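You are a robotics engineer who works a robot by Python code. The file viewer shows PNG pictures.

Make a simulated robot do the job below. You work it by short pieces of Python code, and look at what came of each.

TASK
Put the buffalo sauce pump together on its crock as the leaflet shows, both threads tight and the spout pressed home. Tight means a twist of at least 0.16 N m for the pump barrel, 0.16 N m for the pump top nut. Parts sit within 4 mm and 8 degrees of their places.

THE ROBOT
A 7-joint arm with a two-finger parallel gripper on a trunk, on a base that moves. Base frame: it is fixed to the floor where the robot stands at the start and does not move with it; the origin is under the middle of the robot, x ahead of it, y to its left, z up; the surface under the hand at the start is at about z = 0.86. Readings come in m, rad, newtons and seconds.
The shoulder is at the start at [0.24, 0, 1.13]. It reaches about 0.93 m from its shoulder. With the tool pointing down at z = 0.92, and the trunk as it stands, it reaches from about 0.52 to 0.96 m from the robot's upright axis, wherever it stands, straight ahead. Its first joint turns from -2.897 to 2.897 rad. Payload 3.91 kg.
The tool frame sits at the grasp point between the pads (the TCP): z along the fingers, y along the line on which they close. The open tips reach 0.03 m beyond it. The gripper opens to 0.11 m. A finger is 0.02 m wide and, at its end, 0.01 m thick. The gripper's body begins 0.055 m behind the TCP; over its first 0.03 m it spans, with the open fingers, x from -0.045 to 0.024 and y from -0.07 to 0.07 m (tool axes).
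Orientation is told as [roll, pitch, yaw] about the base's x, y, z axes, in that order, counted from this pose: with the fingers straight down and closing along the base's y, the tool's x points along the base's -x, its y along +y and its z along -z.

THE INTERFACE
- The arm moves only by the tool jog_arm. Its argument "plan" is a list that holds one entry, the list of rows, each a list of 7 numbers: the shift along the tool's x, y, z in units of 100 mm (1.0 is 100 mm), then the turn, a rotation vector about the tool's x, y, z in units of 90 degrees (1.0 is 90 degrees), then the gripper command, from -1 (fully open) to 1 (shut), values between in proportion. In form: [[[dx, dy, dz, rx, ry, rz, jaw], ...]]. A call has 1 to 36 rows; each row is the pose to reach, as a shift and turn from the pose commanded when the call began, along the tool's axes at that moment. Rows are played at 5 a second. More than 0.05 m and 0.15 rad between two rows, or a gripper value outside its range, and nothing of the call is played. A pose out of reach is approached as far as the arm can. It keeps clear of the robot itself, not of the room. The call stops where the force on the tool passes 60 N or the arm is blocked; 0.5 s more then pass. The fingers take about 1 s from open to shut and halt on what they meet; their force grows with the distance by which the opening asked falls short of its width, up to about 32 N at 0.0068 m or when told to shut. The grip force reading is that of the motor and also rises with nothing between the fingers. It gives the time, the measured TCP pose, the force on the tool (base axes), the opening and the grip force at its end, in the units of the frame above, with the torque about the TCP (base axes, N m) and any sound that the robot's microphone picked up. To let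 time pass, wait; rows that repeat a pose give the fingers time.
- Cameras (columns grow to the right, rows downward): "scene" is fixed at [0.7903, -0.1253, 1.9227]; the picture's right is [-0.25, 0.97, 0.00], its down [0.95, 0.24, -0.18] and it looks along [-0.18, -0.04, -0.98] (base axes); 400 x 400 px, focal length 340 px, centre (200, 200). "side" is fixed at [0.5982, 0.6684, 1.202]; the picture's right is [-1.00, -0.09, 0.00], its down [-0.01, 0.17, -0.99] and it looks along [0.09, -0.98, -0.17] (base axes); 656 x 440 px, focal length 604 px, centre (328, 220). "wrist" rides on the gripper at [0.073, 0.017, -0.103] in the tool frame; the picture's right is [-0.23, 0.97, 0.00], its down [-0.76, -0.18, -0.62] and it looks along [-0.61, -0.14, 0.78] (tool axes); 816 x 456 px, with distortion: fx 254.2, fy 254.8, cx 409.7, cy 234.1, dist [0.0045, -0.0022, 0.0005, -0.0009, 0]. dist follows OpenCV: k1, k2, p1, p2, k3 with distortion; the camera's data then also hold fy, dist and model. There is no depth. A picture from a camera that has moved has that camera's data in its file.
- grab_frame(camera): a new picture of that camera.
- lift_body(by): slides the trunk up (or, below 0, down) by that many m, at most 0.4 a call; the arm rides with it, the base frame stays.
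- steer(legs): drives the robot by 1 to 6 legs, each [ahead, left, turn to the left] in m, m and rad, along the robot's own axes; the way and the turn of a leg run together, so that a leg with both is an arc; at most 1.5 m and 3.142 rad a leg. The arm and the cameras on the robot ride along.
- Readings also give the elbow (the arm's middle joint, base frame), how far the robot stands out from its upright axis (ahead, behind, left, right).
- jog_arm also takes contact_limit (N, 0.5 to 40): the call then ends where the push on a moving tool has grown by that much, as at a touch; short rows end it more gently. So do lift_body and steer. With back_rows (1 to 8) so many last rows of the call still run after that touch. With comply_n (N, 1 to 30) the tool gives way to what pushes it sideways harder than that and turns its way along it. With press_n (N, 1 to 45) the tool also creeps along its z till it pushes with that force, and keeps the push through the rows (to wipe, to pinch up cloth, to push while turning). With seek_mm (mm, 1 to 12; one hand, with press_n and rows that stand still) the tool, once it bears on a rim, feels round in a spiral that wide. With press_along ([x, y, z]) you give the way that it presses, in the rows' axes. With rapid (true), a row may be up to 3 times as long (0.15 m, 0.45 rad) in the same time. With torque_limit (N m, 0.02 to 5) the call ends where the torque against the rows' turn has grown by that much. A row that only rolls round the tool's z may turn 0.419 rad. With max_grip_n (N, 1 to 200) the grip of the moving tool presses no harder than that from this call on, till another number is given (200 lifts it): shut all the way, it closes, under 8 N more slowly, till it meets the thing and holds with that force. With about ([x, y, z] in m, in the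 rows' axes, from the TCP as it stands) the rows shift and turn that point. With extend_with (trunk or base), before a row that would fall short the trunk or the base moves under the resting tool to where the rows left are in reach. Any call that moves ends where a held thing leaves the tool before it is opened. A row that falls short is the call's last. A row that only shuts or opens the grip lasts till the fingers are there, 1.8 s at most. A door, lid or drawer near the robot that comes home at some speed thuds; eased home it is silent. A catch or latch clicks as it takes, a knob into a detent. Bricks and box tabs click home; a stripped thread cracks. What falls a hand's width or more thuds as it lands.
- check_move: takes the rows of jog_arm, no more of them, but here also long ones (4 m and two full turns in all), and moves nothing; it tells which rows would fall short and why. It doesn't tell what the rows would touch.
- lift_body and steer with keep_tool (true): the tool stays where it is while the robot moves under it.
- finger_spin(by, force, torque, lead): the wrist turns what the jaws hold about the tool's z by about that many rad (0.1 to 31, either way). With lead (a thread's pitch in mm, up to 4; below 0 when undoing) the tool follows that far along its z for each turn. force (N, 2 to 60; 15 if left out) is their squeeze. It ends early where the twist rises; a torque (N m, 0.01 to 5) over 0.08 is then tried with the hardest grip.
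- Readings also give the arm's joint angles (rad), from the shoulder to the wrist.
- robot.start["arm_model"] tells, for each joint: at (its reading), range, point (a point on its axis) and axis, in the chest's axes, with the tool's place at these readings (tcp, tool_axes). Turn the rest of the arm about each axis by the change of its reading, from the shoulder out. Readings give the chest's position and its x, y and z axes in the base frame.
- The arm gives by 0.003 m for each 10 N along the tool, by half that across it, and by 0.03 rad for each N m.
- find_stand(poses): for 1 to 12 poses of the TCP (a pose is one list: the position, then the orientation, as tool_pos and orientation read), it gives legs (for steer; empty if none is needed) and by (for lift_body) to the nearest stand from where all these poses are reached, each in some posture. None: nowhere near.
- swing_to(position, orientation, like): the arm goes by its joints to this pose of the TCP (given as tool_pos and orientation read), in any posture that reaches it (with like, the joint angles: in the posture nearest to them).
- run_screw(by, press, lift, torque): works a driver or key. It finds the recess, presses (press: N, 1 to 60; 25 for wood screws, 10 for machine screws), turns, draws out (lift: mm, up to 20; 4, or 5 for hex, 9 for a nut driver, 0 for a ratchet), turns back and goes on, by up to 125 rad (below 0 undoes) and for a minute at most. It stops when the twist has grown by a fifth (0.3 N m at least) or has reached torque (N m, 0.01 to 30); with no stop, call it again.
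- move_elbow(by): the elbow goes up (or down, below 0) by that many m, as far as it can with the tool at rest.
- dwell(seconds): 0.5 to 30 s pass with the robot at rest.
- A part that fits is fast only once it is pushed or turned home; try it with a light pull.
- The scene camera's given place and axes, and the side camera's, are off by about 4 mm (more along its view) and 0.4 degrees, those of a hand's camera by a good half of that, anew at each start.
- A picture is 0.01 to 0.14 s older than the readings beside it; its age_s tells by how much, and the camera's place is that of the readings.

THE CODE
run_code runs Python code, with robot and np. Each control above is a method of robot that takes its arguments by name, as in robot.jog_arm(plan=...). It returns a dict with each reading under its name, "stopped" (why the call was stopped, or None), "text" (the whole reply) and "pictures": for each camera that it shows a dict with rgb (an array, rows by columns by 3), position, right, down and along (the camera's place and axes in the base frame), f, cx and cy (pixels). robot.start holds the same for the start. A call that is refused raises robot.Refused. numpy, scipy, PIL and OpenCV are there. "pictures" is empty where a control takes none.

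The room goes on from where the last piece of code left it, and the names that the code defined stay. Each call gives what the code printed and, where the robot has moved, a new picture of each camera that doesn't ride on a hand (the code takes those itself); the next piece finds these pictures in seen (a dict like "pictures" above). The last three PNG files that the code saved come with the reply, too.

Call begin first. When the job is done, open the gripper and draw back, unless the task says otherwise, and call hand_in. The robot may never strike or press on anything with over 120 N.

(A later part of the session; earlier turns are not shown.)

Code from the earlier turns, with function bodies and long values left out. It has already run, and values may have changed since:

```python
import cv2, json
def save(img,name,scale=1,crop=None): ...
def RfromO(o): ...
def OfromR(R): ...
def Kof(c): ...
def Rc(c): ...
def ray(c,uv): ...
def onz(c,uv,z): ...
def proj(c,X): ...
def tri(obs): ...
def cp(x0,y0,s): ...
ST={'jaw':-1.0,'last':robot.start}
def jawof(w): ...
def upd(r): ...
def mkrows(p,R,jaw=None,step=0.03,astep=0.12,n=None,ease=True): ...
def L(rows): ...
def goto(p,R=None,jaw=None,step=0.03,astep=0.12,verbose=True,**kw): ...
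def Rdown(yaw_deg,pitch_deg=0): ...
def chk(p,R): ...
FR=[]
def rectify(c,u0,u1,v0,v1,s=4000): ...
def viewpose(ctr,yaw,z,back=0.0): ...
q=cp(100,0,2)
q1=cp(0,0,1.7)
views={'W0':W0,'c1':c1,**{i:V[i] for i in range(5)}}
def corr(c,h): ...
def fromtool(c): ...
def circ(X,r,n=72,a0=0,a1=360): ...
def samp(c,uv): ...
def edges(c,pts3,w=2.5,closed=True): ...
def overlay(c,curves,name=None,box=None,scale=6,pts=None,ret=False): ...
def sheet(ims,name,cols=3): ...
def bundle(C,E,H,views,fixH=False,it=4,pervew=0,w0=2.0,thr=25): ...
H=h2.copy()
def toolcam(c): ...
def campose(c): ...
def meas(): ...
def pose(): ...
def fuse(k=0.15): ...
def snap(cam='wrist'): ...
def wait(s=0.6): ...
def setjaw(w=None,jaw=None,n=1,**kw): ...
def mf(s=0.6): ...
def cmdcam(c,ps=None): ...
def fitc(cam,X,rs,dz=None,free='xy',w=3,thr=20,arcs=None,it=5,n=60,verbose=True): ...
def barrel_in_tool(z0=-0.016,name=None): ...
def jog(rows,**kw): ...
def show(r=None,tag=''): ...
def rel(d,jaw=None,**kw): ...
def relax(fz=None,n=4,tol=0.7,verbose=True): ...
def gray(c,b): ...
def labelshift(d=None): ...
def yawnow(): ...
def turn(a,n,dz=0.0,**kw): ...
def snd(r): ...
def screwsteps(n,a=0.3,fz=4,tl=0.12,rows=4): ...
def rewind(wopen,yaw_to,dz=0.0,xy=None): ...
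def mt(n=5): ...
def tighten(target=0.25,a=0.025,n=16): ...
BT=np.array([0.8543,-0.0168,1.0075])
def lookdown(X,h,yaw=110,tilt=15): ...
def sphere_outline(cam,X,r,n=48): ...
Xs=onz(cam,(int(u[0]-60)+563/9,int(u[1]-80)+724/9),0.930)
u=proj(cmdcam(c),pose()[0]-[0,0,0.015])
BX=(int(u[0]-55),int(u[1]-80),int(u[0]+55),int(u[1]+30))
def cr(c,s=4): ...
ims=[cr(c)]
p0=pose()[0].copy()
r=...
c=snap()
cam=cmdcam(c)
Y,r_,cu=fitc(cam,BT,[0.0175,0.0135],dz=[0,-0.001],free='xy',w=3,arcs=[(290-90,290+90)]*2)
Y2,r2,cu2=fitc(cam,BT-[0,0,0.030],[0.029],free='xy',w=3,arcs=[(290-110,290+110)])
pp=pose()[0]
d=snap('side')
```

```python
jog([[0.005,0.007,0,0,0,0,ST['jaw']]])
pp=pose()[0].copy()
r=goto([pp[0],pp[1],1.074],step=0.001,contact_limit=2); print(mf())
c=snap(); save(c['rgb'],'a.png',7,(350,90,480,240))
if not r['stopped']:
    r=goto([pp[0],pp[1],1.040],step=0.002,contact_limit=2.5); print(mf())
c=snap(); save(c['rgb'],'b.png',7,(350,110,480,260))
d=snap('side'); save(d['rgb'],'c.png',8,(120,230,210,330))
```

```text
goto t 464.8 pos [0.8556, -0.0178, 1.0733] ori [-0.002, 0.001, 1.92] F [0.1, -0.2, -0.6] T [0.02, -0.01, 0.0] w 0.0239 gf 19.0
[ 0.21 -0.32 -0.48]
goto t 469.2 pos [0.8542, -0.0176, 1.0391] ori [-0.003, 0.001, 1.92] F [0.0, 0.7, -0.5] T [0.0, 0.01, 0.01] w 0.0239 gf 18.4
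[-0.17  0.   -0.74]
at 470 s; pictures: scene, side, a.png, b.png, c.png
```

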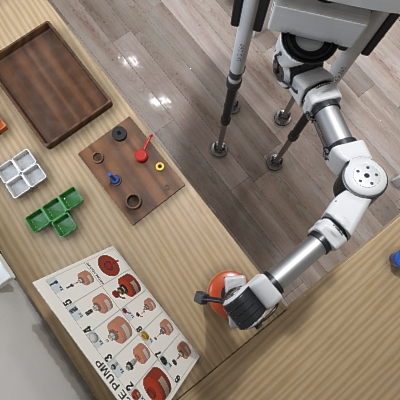

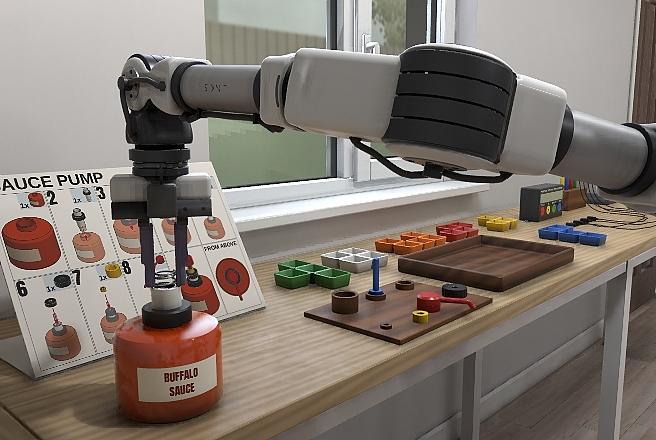

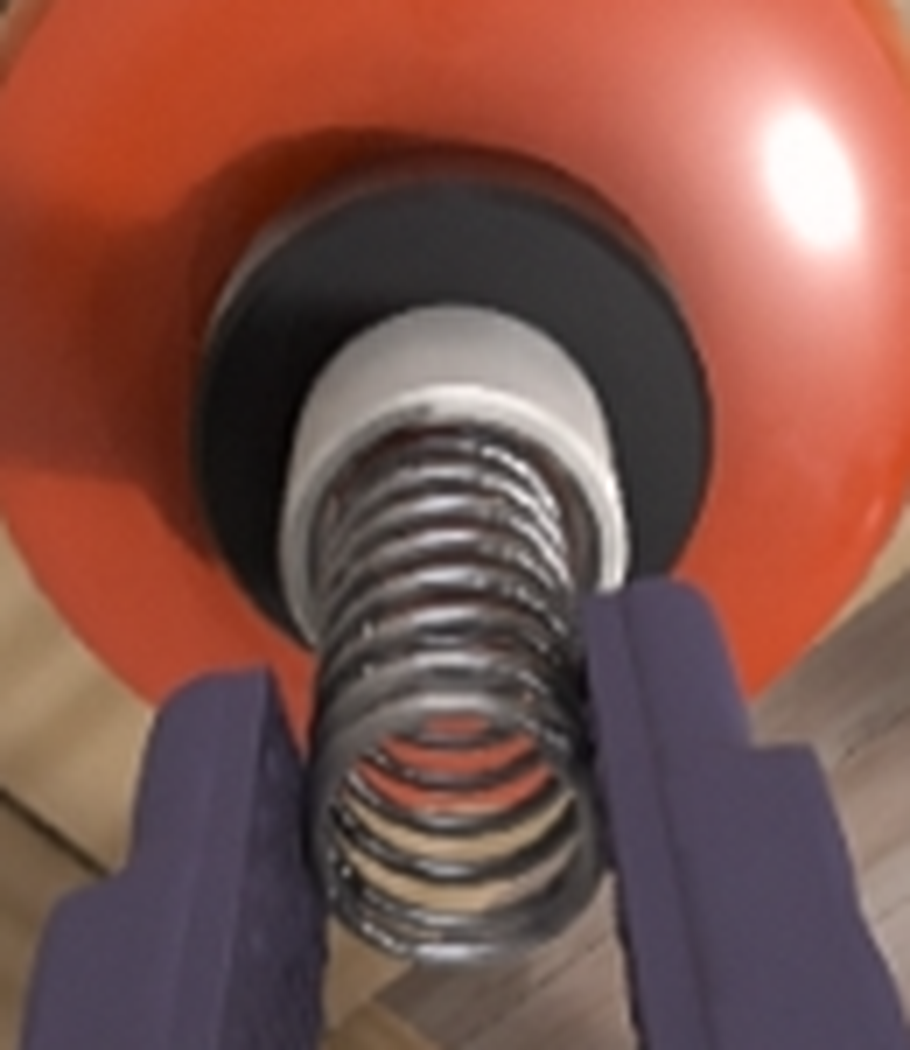

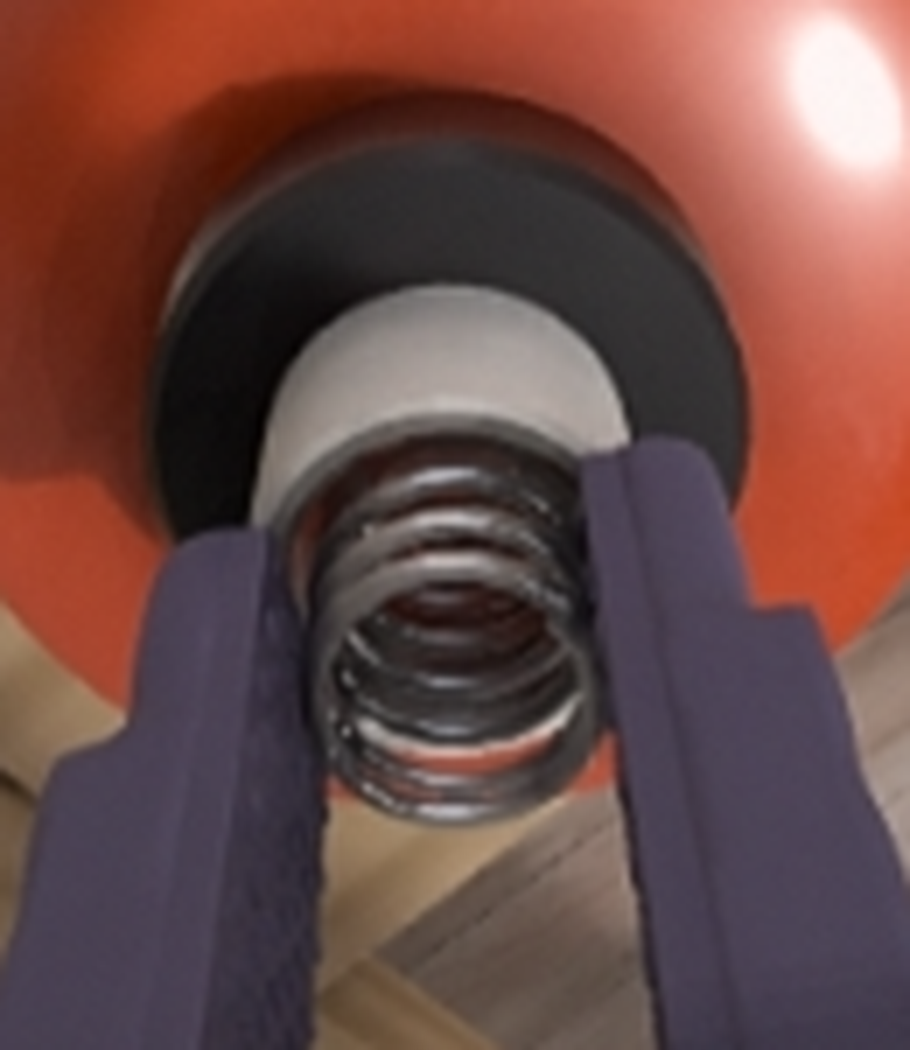

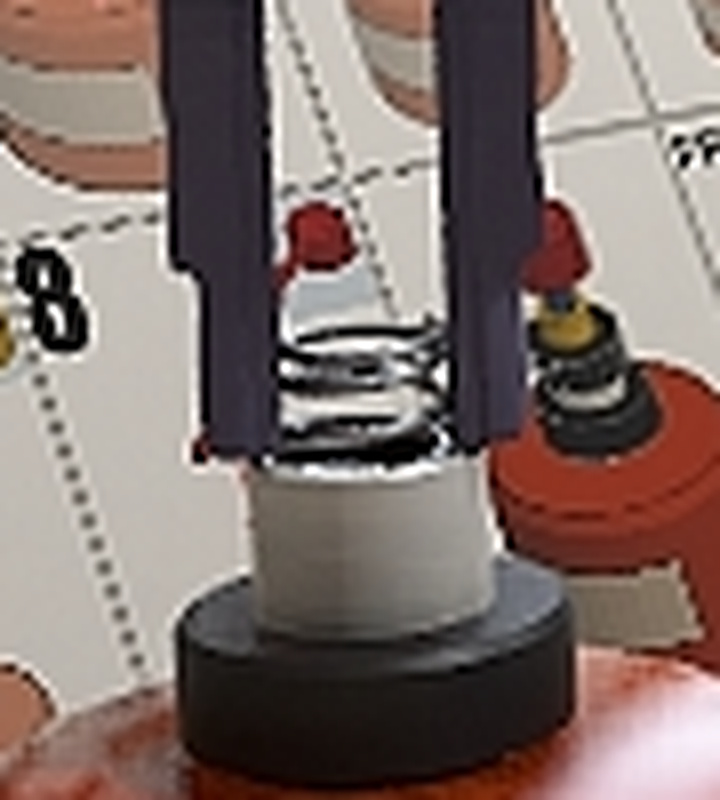

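```python
setjaw(0.032,n=4); show(wait(1.5))
c=snap(); ims=[cv2.resize(c['rgb'][110:260,350:480],None,fx=5,fy=5,interpolation=cv2.INTER_CUBIC)]
goto([*BT[:2],1.09],verbose=False,step=0.015)
p,R=lookdown(BT,0.165)
goto(p+[0,0,0.02],R,jaw=jawof(0.075),verbose=False);goto(p,R); wait()
cin2=snap(); cam=cmdcam(cin2); u=proj(cam,BT)
ims.append(cv2.resize(cin2['rgb'][int(u[1]-45):int(u[1]+45),int(u[0]-45):int(u[0]+45)],None,fx=8,fy=8,interpolation=cv2.INTER_CUBIC))
sheet(ims,'a.png',2)
goto(p+[0,0,0.04],R,verbose=False)
goto([0.70,-0.25,1.10],Rdown(110),verbose=False)
Xp=np.array([0.6058,-0.4451,0.9478])
goto([*Xp[:2],1.04],Rdown(110),jaw=jawof(0.04),verbose=False); fuse(0.7)
goto([*Xp[:2],0.99],Rdown(110)); wait(); fuse(0.4)
c=snap(); cam=cmdcam(c); print(pose()[0],campose(c)[0]); u=proj(cam,Xp); print(u)
overlay(cam,[circ(Xp,0.0053,30),circ([*Xp[:2],0.8697],0.018,30),circ([*Xp[:2],0.885],0.012,30)],'b.png',box=[int(u[0]-50),int(u[1]-85),int(u[0]+50),int(u[1]+25)],scale=9)
d=snap('side'); save(d['rgb'],'c.png',12,(340,230,415,310))
```

```text
jaw t 471.2 pos [0.8541, -0.0176, 1.0392] ori [-0.006, 0.001, 1.919] F [0.5, 0.5, -0.4] T [-0.03, 0.02, -0.02] w 0.032 gf 0.0
     mean force: [0.21, 0.07, -0.15]
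 t 472.7 pos [0.8541, -0.0176, 1.0392] ori [-0.006, 0.001, 1.919] F [-0.2, -0.3, -0.4] T [0.04, 0.01, 0.0] w 0.032 gf 0.1
     mean force: [-0.04, 0.15, -0.15]
goto t 475.8 pos [0.8521, 0.0288, 1.0527] ori [-0.004, 0.26, 1.918] F [0.6, 0.7, 0.4] T [-0.01, 0.0, 0.01] w 0.0753 gf 0.0
goto t 483.1 pos [0.6032, -0.4442, 0.9898] ori [-0.003, 0.0, 1.912] F [-0.2, 0.4, 0.5] T [-0.01, -0.03, 0.02] w 0.0404 gf 0.0
[ 0.6048 -0.4446  0.9899] [ 0.6048 -0.4453  0.9896]
[412.4699 182.8415]
at 484 s; pictures: scene, side, a.png, b.png, c.png
```

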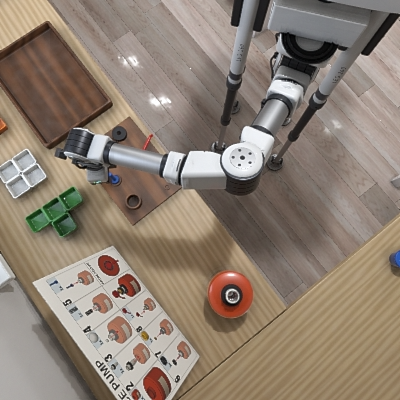

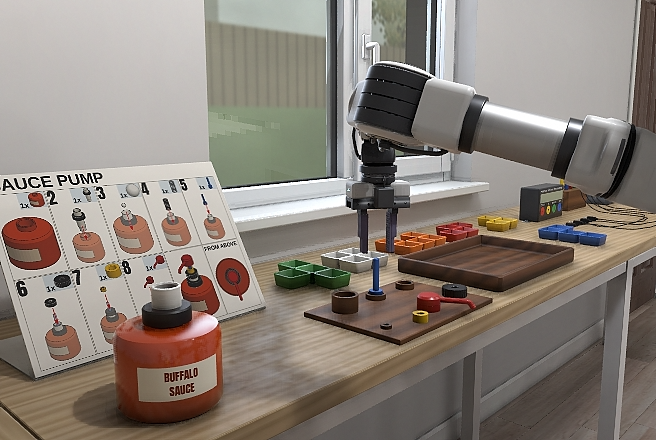

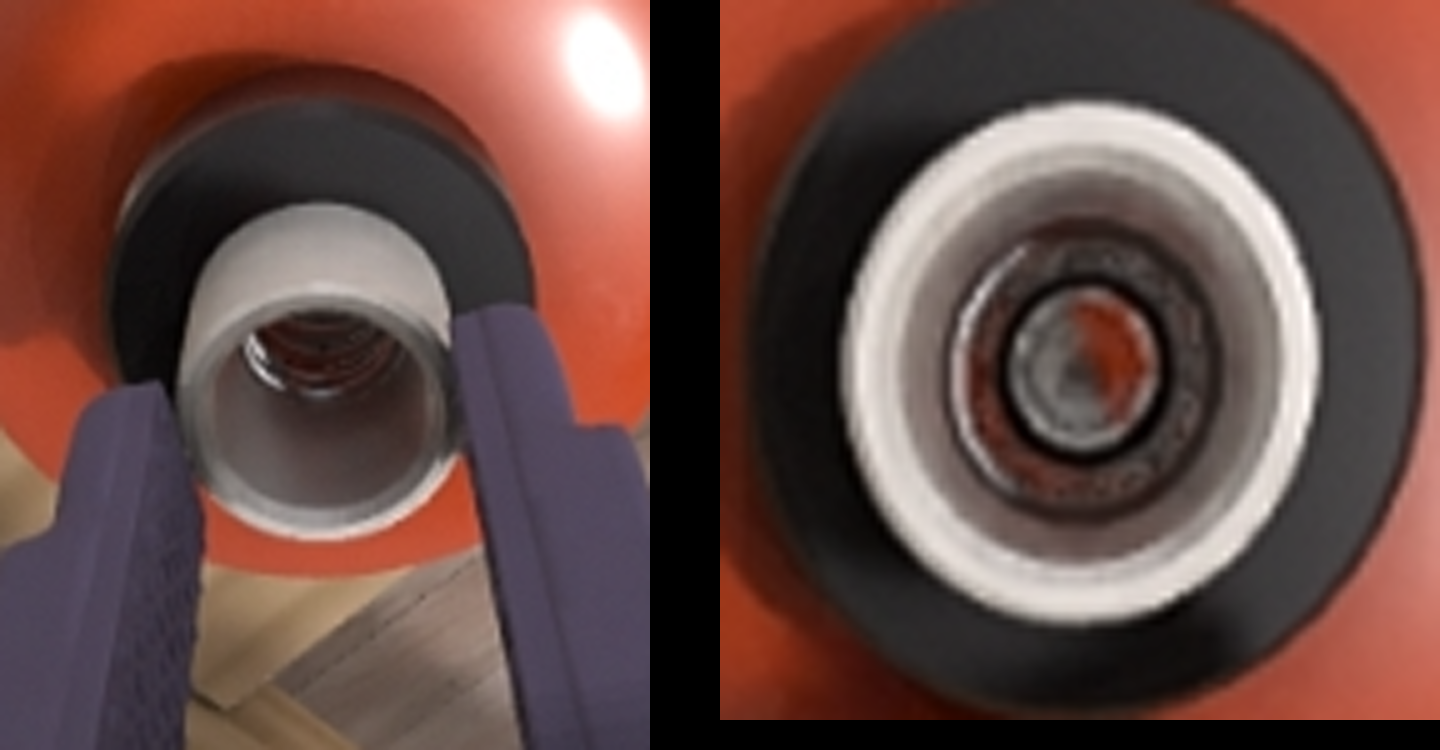

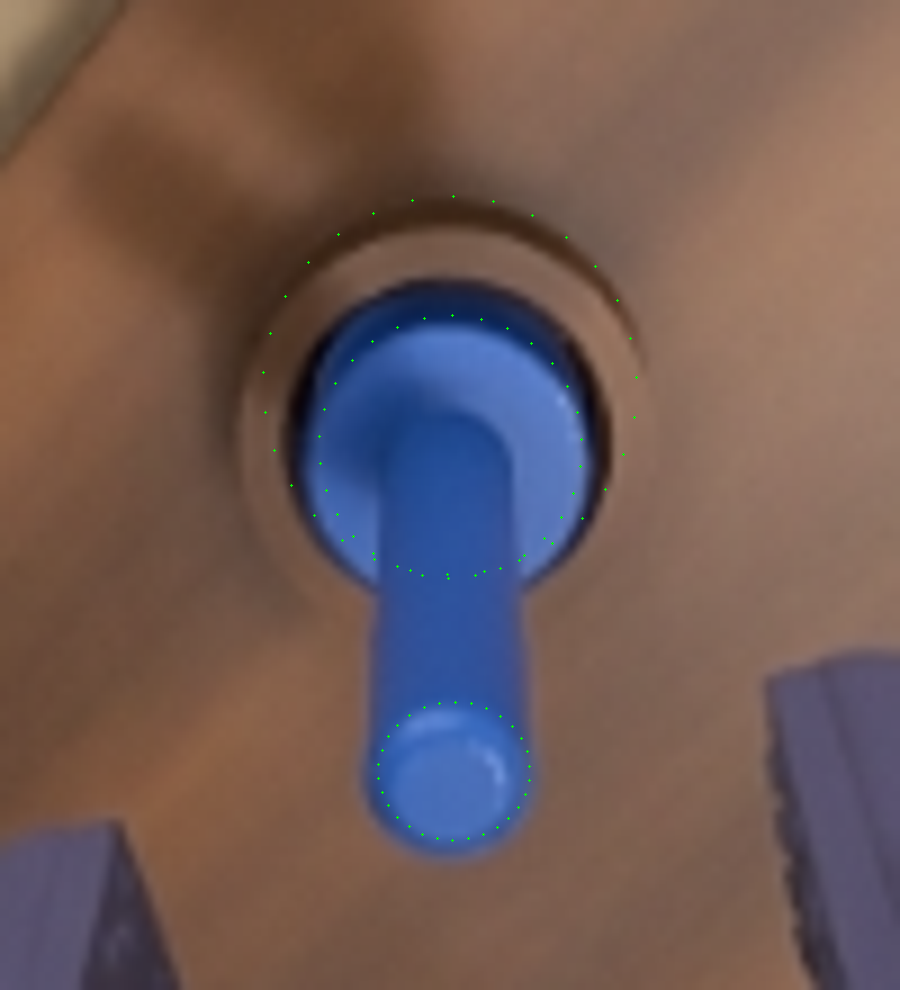

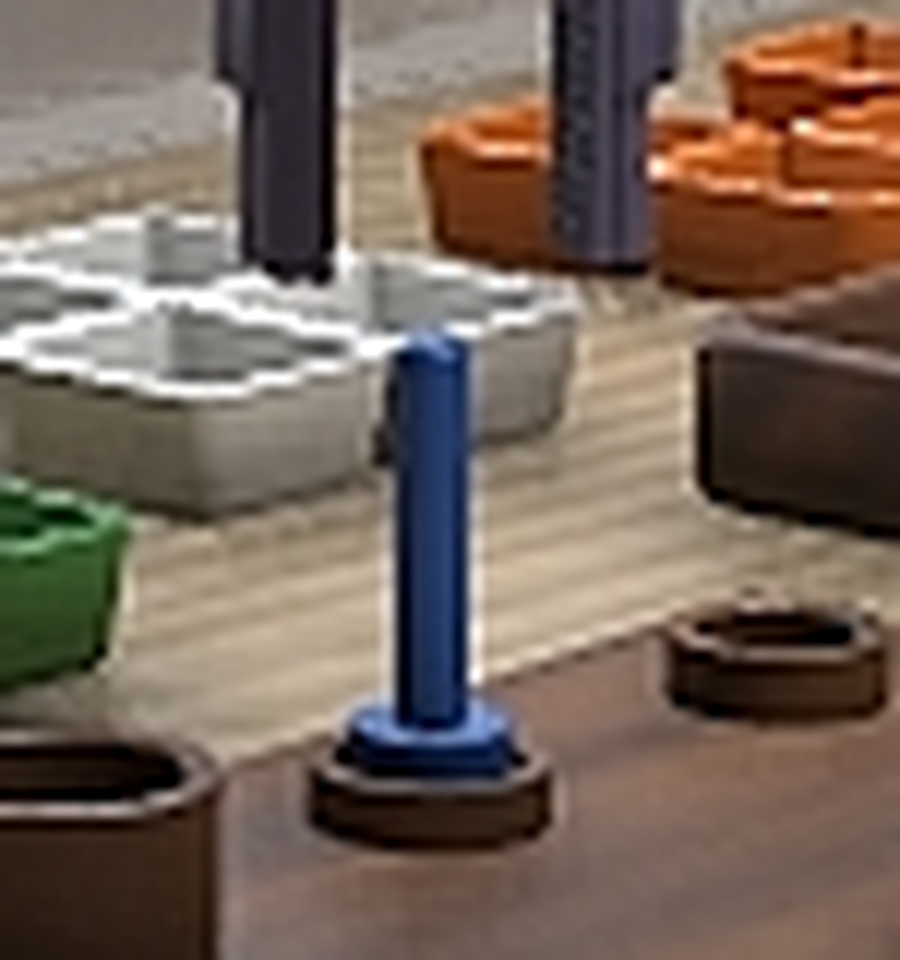

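```python
cs=FR[-3]; camS=cmdcam(cs); o,v=ray(camS,(350+322/5,110+399/5))
t=np.linspace(0.1,0.3,2001); P_=o+t[:,None]*v; rr=np.hypot(*(P_[:,:2]-[0.8538,-0.0163]).T); i=np.where(rr<0.012)[0][-1]; print('spring top',P_[i])
Xp=onz(cam,(int(u[0]-50)+449/9,int(u[1]-85)+787/9),0.9478); print(Xp)
Y,r_,cu=fitc(cam,[*Xp[:2],0.8845],[0.0125],free='xyr',arcs=[(290-130,290+130)],w=3)
goto([*Xp[:2],0.954],Rdown(110),jaw=jawof(0.028),step=0.004,contact_limit=3); wait()
c=snap(); cam=cmdcam(c); print(pose()[0],campose(c)[0],OfromR(campose(c)[1])); u=proj(cam,Xp); print(u)
overlay(cam,[circ(Xp,0.0045,20),circ([*Xp[:2],0.8845],0.0127,30)],'b.png',box=[int(u[0]-50),int(u[1]-90),int(u[0]+50),int(u[1]+20)],scale=9)
d=snap('side'); save(d['rgb'],'c.png',12,(340,230,415,310))
```

```text
spring top [ 0.8515 -0.0045  0.9817]
[ 0.606  -0.444   0.9478]
fit [ 0.6058 -0.4432  0.8845] [0.0129] med 0.13 n 58
goto t 485.9 pos [0.6054, -0.4425, 0.9544] ori [-0.004, 0.0, 1.916] F [0.7, 0.3, 1.2] T [-0.04, 0.01, -0.04] w 0.0284 gf 0.2
[ 0.606 -0.444  0.954] [ 0.605  -0.4413  0.9537] [-0.0036  0.0008  1.9151]
[414.5217 216.0772]
at 487 s; pictures: scene, side, b.png, c.png
```

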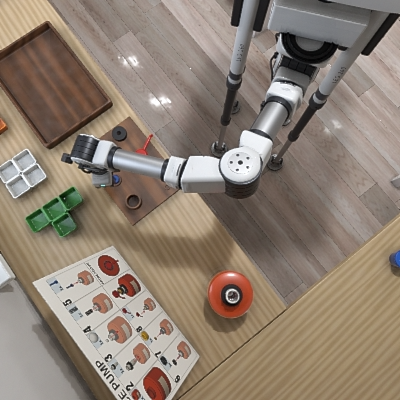

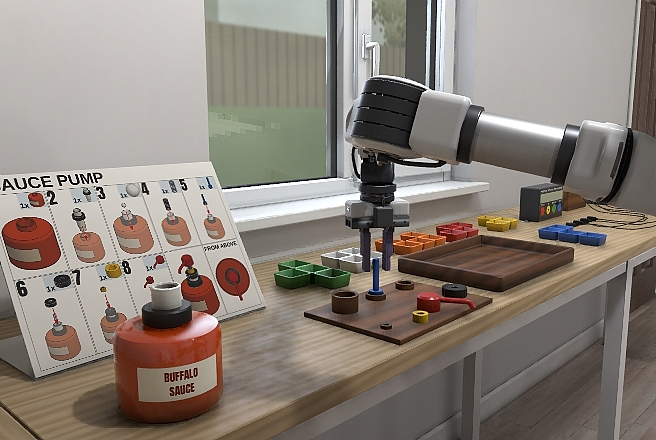

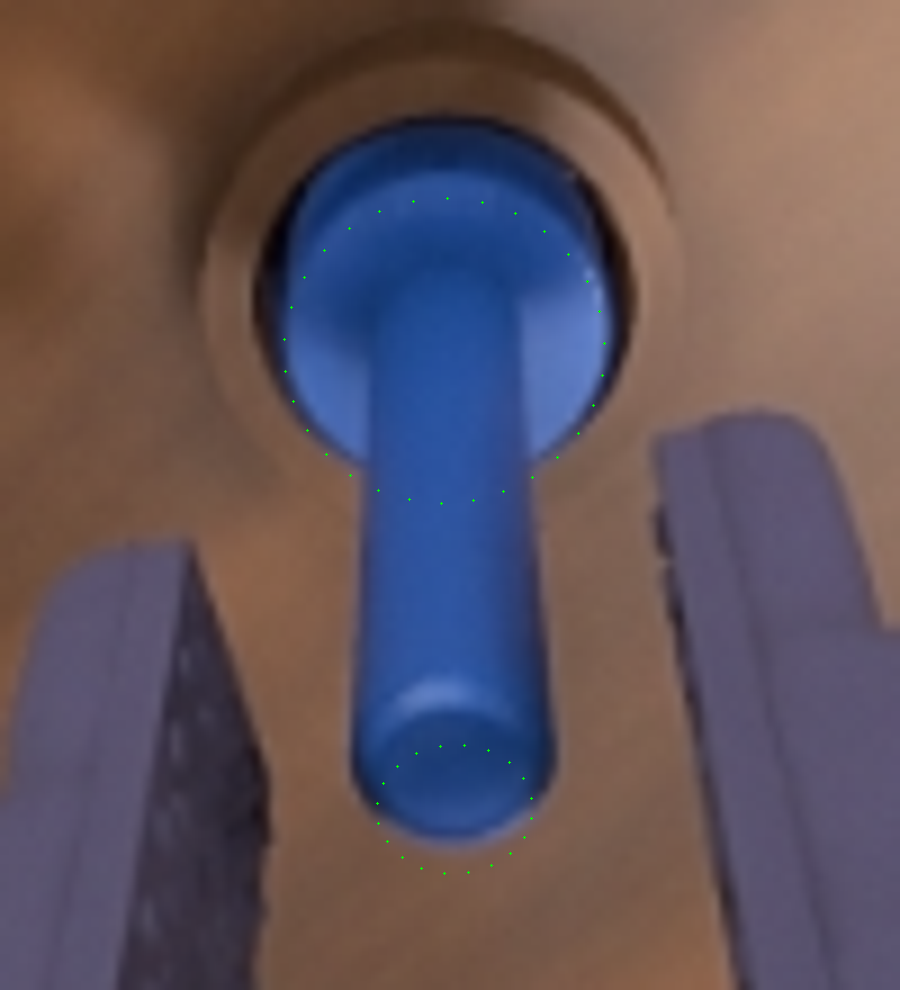

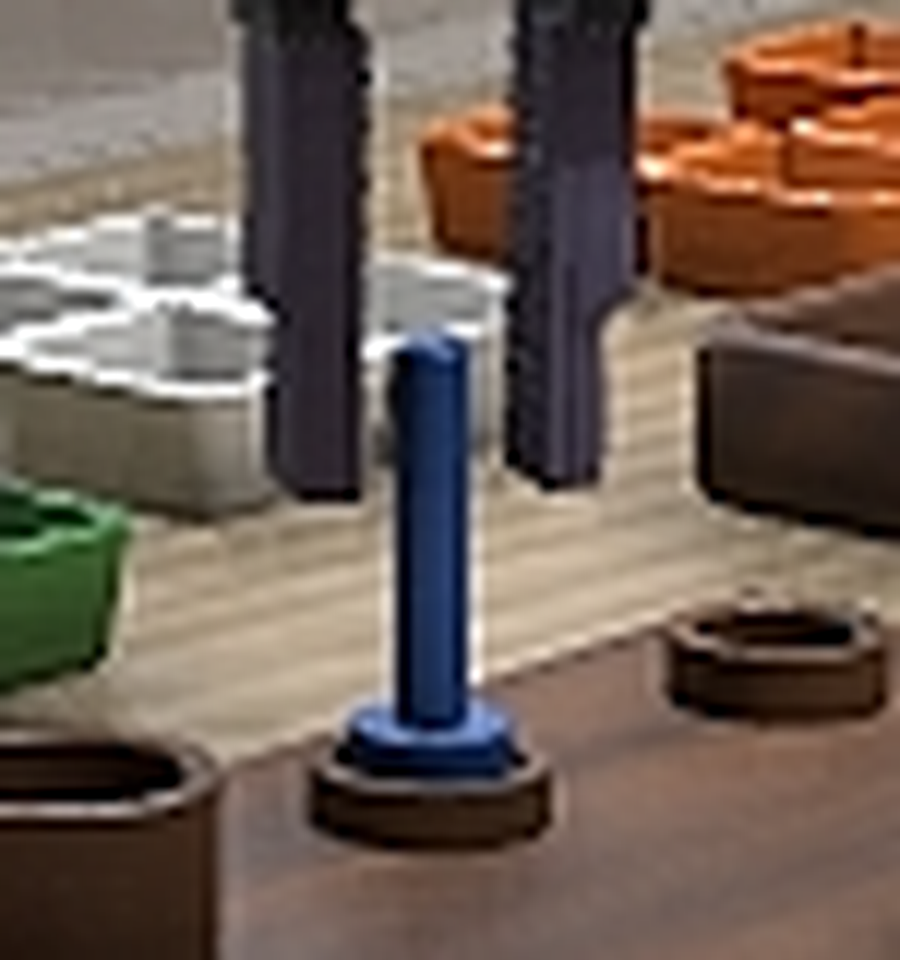

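```python
jog([[0.02,0,0,0,0,0,ST['jaw']]])
setjaw(0.017,n=2); setjaw(0.006,n=3); print(mf())
c=snap(); u=proj(cmdcam(c),pose()[0]-[0,0,0.006]); BX=(int(u[0]-55),int(u[1]-90),int(u[0]+55),int(u[1]+20))
ims=[cr(c)]
p0=pose()[0].copy()
for dz in (0.004,0.015,0.04):
    r=goto(p0+[0,0,dz],step=0.003); c=snap(); ims.append(cr(c))
    if r['stopped']: break
sheet(ims,'a.png',4)
cam=cmdcam(c); pp,RR=pose()
Y,r_,cu=fitc(cam,pp-[0,0,0.0695],[0.0129],free='xy',arcs=[(290-130,290+130)],w=3); print(RR.T@(Y-pp))
overlay(cam,cu+[circ(pp-[0,0,0.006],0.0045,20),circ(pp-[0,0,0.084],0.0129,20)],'b.png',box=list(BX),scale=9)
d=snap('side'); save(d['rgb'],'c.png',12,(340,215,415,295))
```

```text
jaw t 488.1 pos [0.606, -0.4445, 0.9547] ori [-0.002, 0.001, 1.913] F [-0.4, -0.9, -1.5] T [0.04, 0.0, 0.02] w 0.0171 gf 0.0
     mean force: [0.15, 0.39, -0.08]
jaw t 489.6 pos [0.606, -0.4445, 0.9547] ori [-0.002, 0.001, 1.913] F [-0.1, 0.0, 0.6] T [0.01, -0.02, -0.02] w 0.0109 gf 18.8
     mean force: [-0.05, -0.03, -0.02]
[ 0.26 -0.32  0.34]
goto t 490.9 pos [0.6066, -0.4448, 0.9593] ori [-0.002, 0.001, 1.913] F [0.8, 0.1, 0.1] T [-0.01, 0.02, 0.02] w 0.0109 gf 19.0
goto t 492.1 pos [0.6055, -0.4447, 0.9695] ori [-0.005, 0.002, 1.914] F [0.2, 0.4, 0.9] T [0.01, 0.02, 0.01] w 0.0109 gf 19.1
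goto t 494.3 pos [0.607, -0.4447, 0.9948] ori [-0.005, 0.003, 1.911] F [-0.5, 0.6, 0.0] T [-0.03, -0.02, 0.01] w 0.0105 gf 19.1
fit [ 0.6066 -0.4445  0.9245] [0.0129] med 0.13 n 52
[-0.0013 -0.0003  0.0695]
at 494 s; pictures: scene, side, a.png, b.png, c.png
```

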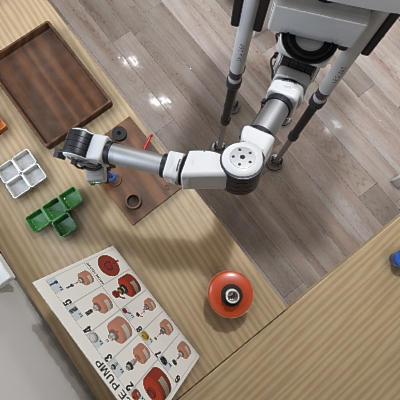

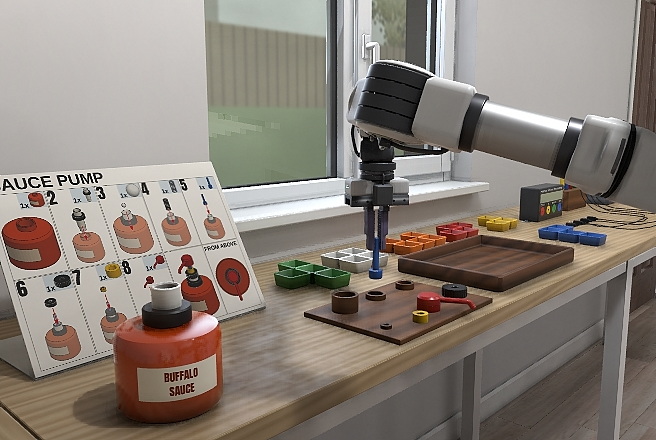

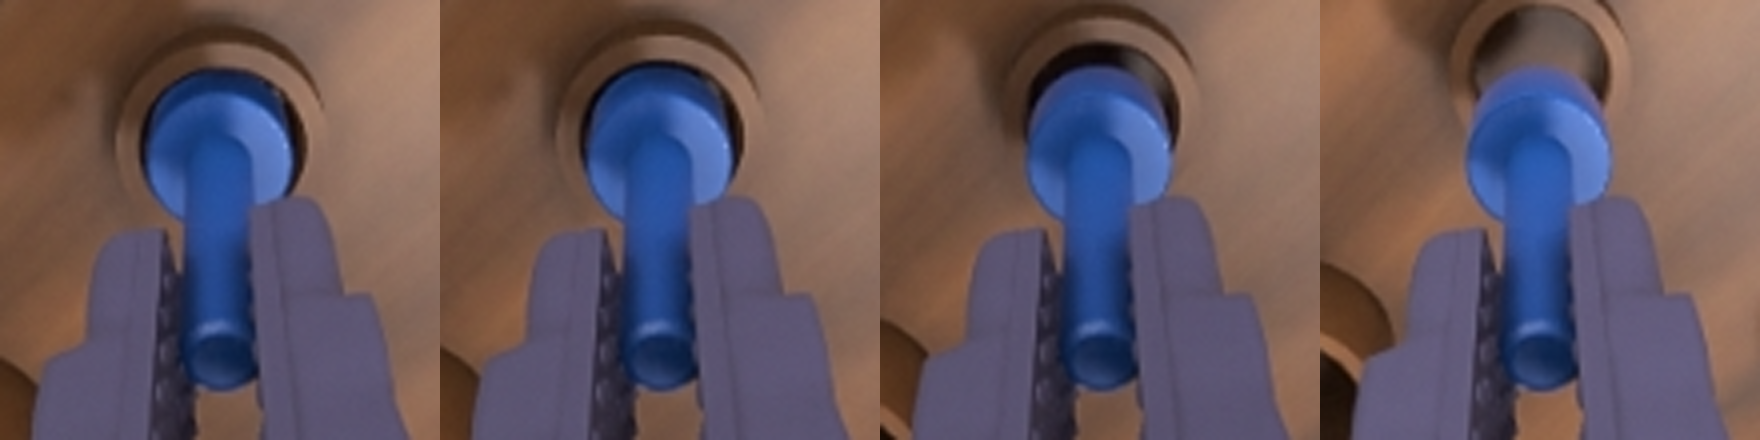

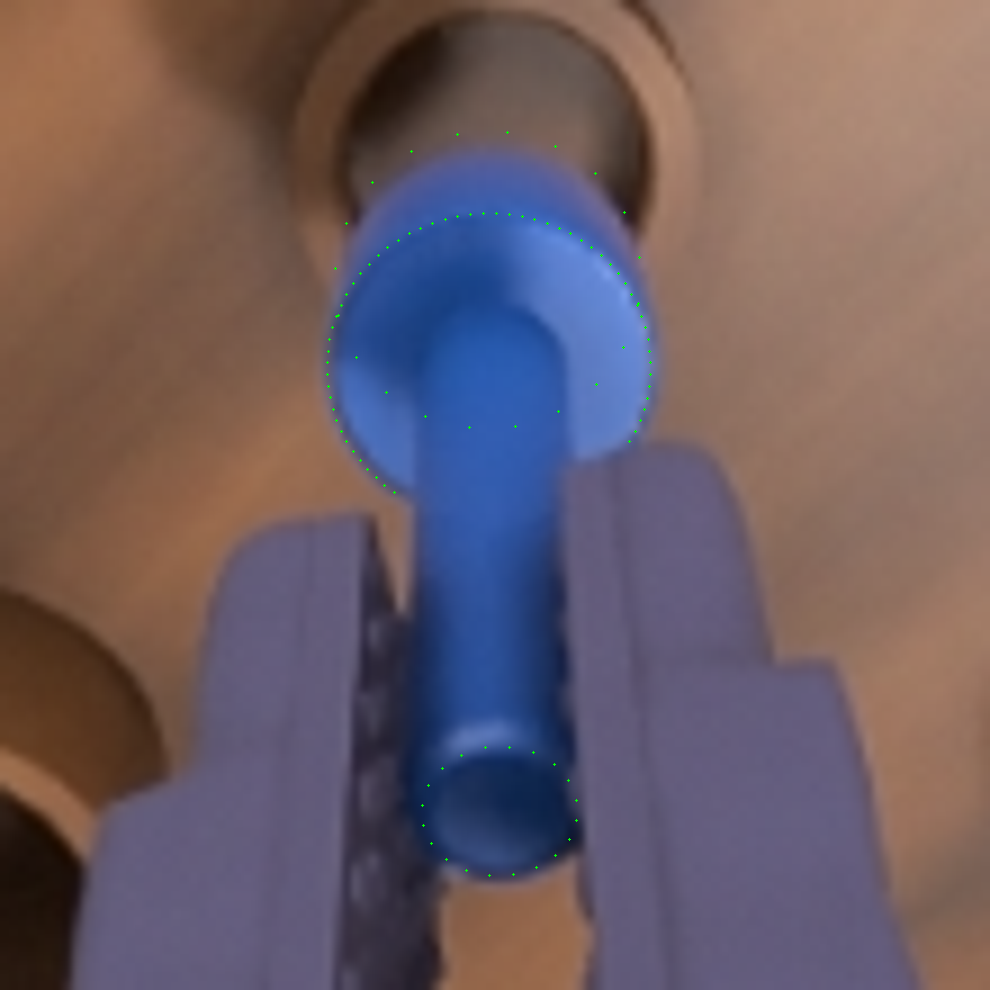

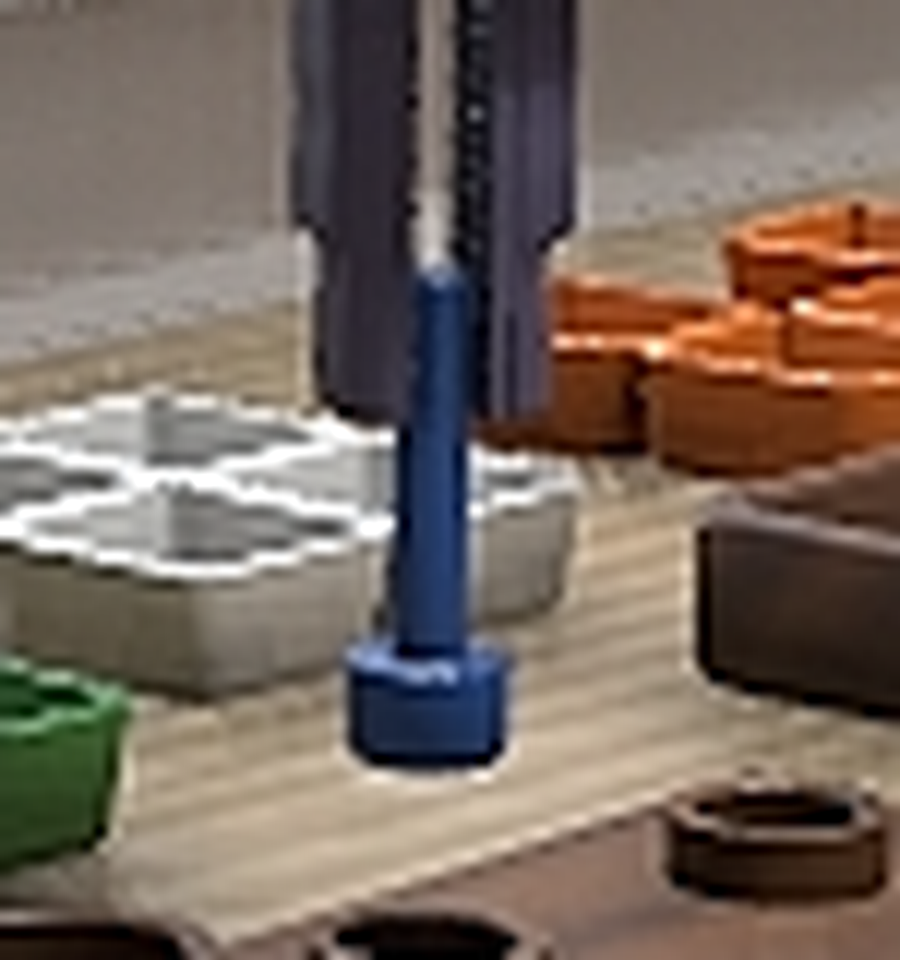

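```python
r=goto([p0[0],p0[1],1.07],step=0.01)
if not r['stopped']: r=goto([0.70,-0.27,1.11],step=0.015)
if not r['stopped']: r=goto([*BT[:2],1.11],step=0.015)
wait(); fuse(0.7)
if not r['stopped']: goto([BT[0]+0.0003,BT[1]-0.001,1.097],Rdown(110),step=0.004); wait()
def look_piston(name='b.png'):
    c=snap(); cam=cmdcam(c); pp,RR=pose(); print(pp,campose(c)[0],OfromR(campose(c)[1]))
    Y,r_,cu=fitc(cam,BT,[0.0175,0.0135],dz=[0,-0.001],free='xy',w=2.5,arcs=[(290-100,290+100),(290-60,290+60)])
    Y2,r2,cu2=fitc(cam,pp+RR@[-0.0013,-0.0003,0.0695],[0.0129],free='xy',arcs=[(290-130,290+130)],w=2)
    print('barrel-disc in tool axes',RR.T@(Y-Y2))
    overlay(cam,cu+cu2,name,box=[355,90,475,240],scale=7); return Y,Y2
Y,Y2=look_piston()
d=snap('side'); save(d['rgb'],'c.png',8,(120,210,210,330))
```

```text
goto t 496.3 pos [0.6057, -0.4452, 1.0715] ori [-0.005, 0.003, 1.911] F [0.8, -0.4, 0.0] T [0.01, 0.05, -0.03] w 0.0105 gf 19.1
goto t 499.5 pos [0.7, -0.2663, 1.1135] ori [-0.003, 0.003, 1.911] F [-0.1, 0.4, -0.1] T [-0.01, 0.0, 0.01] w 0.0105 gf 19.7
goto t 503.9 pos [0.856, -0.0167, 1.1103] ori [-0.003, 0.003, 1.911] F [0.7, 0.5, -0.4] T [0.0, -0.01, 0.06] w 0.0105 gf 19.4
goto t 505.6 pos [0.8552, -0.0174, 1.0971] ori [0.004, 0.001, 1.923] F [0.5, -0.4, -0.4] T [-0.03, 0.02, 0.01] w 0.0105 gf 18.7
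[ 0.8546 -0.0178  1.097 ] [ 0.8555 -0.0173  1.0961] [0.004  0.0014 1.9218]
fit [ 0.854  -0.0174  1.0075] [0.0175 0.0135] med 0.35 n 109
fit [ 0.8544 -0.0171  1.0275] [0.0129] med 0.37 n 54
barrel-disc in tool axes [0.0001 0.0004 0.02  ]
at 506 s; pictures: scene, side, b.png, c.png
```

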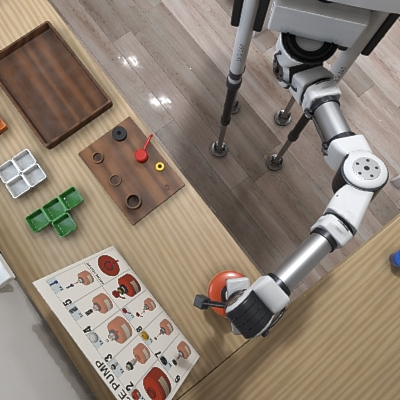

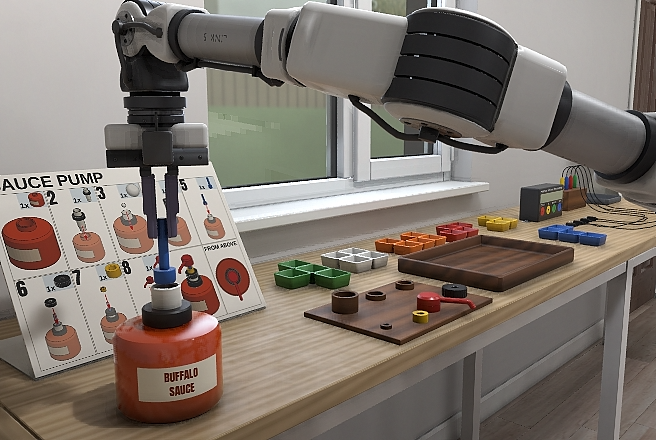

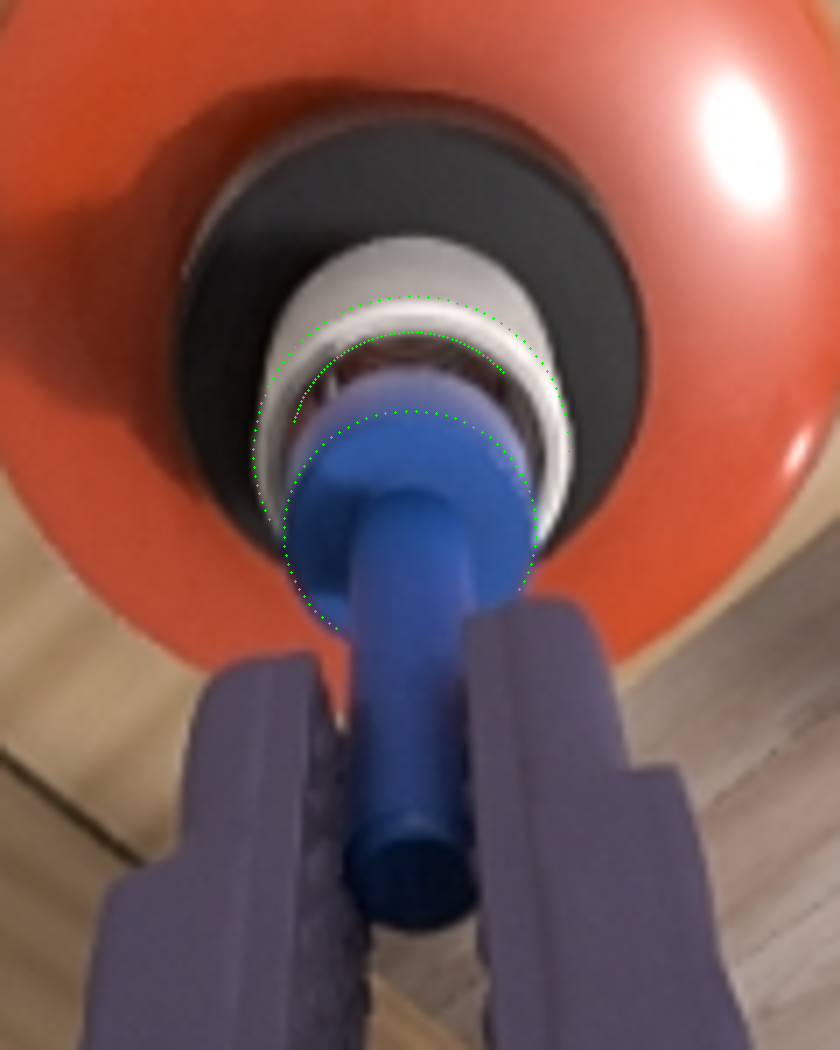

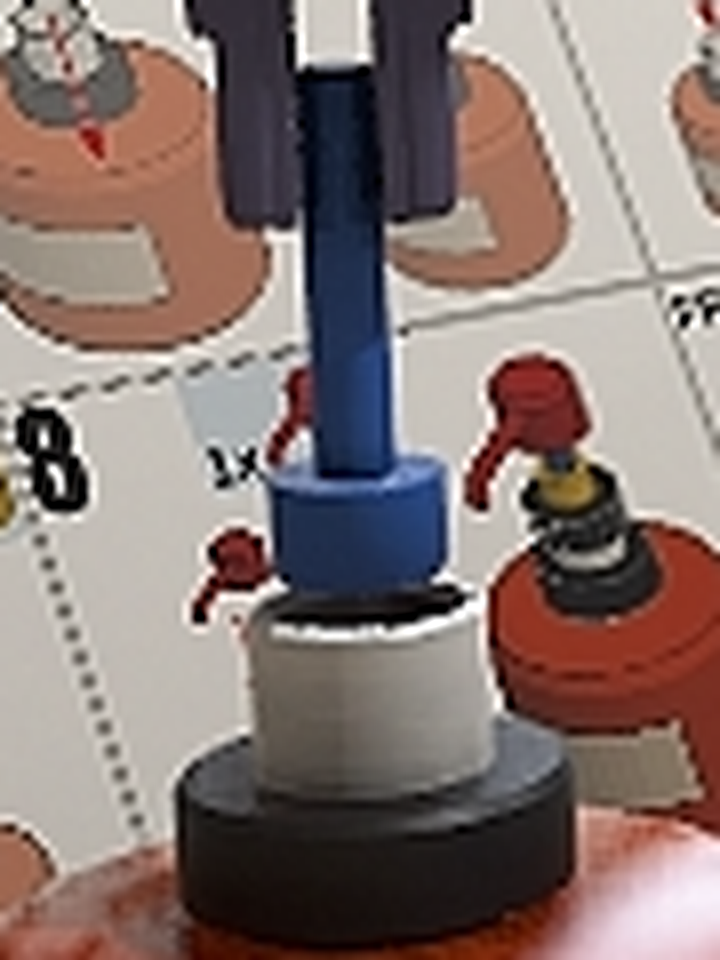

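```python
jog([[0.0,0.005,0,0,0,0,ST['jaw']]])
pp=pose()[0].copy()
r=goto([pp[0],pp[1],1.083],step=0.001,contact_limit=2.5); print(mf())
c=snap(); save(c['rgb'],'a.png',7,(355,90,475,240))
if not r['stopped']:
    r=goto([pp[0],pp[1],1.060],step=0.001,contact_limit=2.5); print(mf())
c=snap(); save(c['rgb'],'b.png',7,(355,90,475,240))
d=snap('side'); save(d['rgb'],'c.png',8,(120,220,210,330))
```

```text
goto t 509.6 pos [0.8551, -0.0165, 1.0833] ori [0.006, -0.001, 1.923] F [-0.5, -0.5, 0.3] T [0.01, 0.02, 0.0] w 0.0105 gf 18.8
[-0.01 -0.02 -0.13]
goto t 514.4 pos [0.8539, -0.0171, 1.0666] ori [0.005, 0.001, 1.921] F [0.4, 0.4, 0.8] T [0.02, -0.03, 0.01] w 0.0105 gf 19.3
     stopped in row 19: the force on the tool changed by as much as was asked; the commanded pose now lies on the row's line, as far along as the tool got
[-0.25  0.28  0.44]
at 515 s; pictures: scene, side, a.png, b.png, c.png
```

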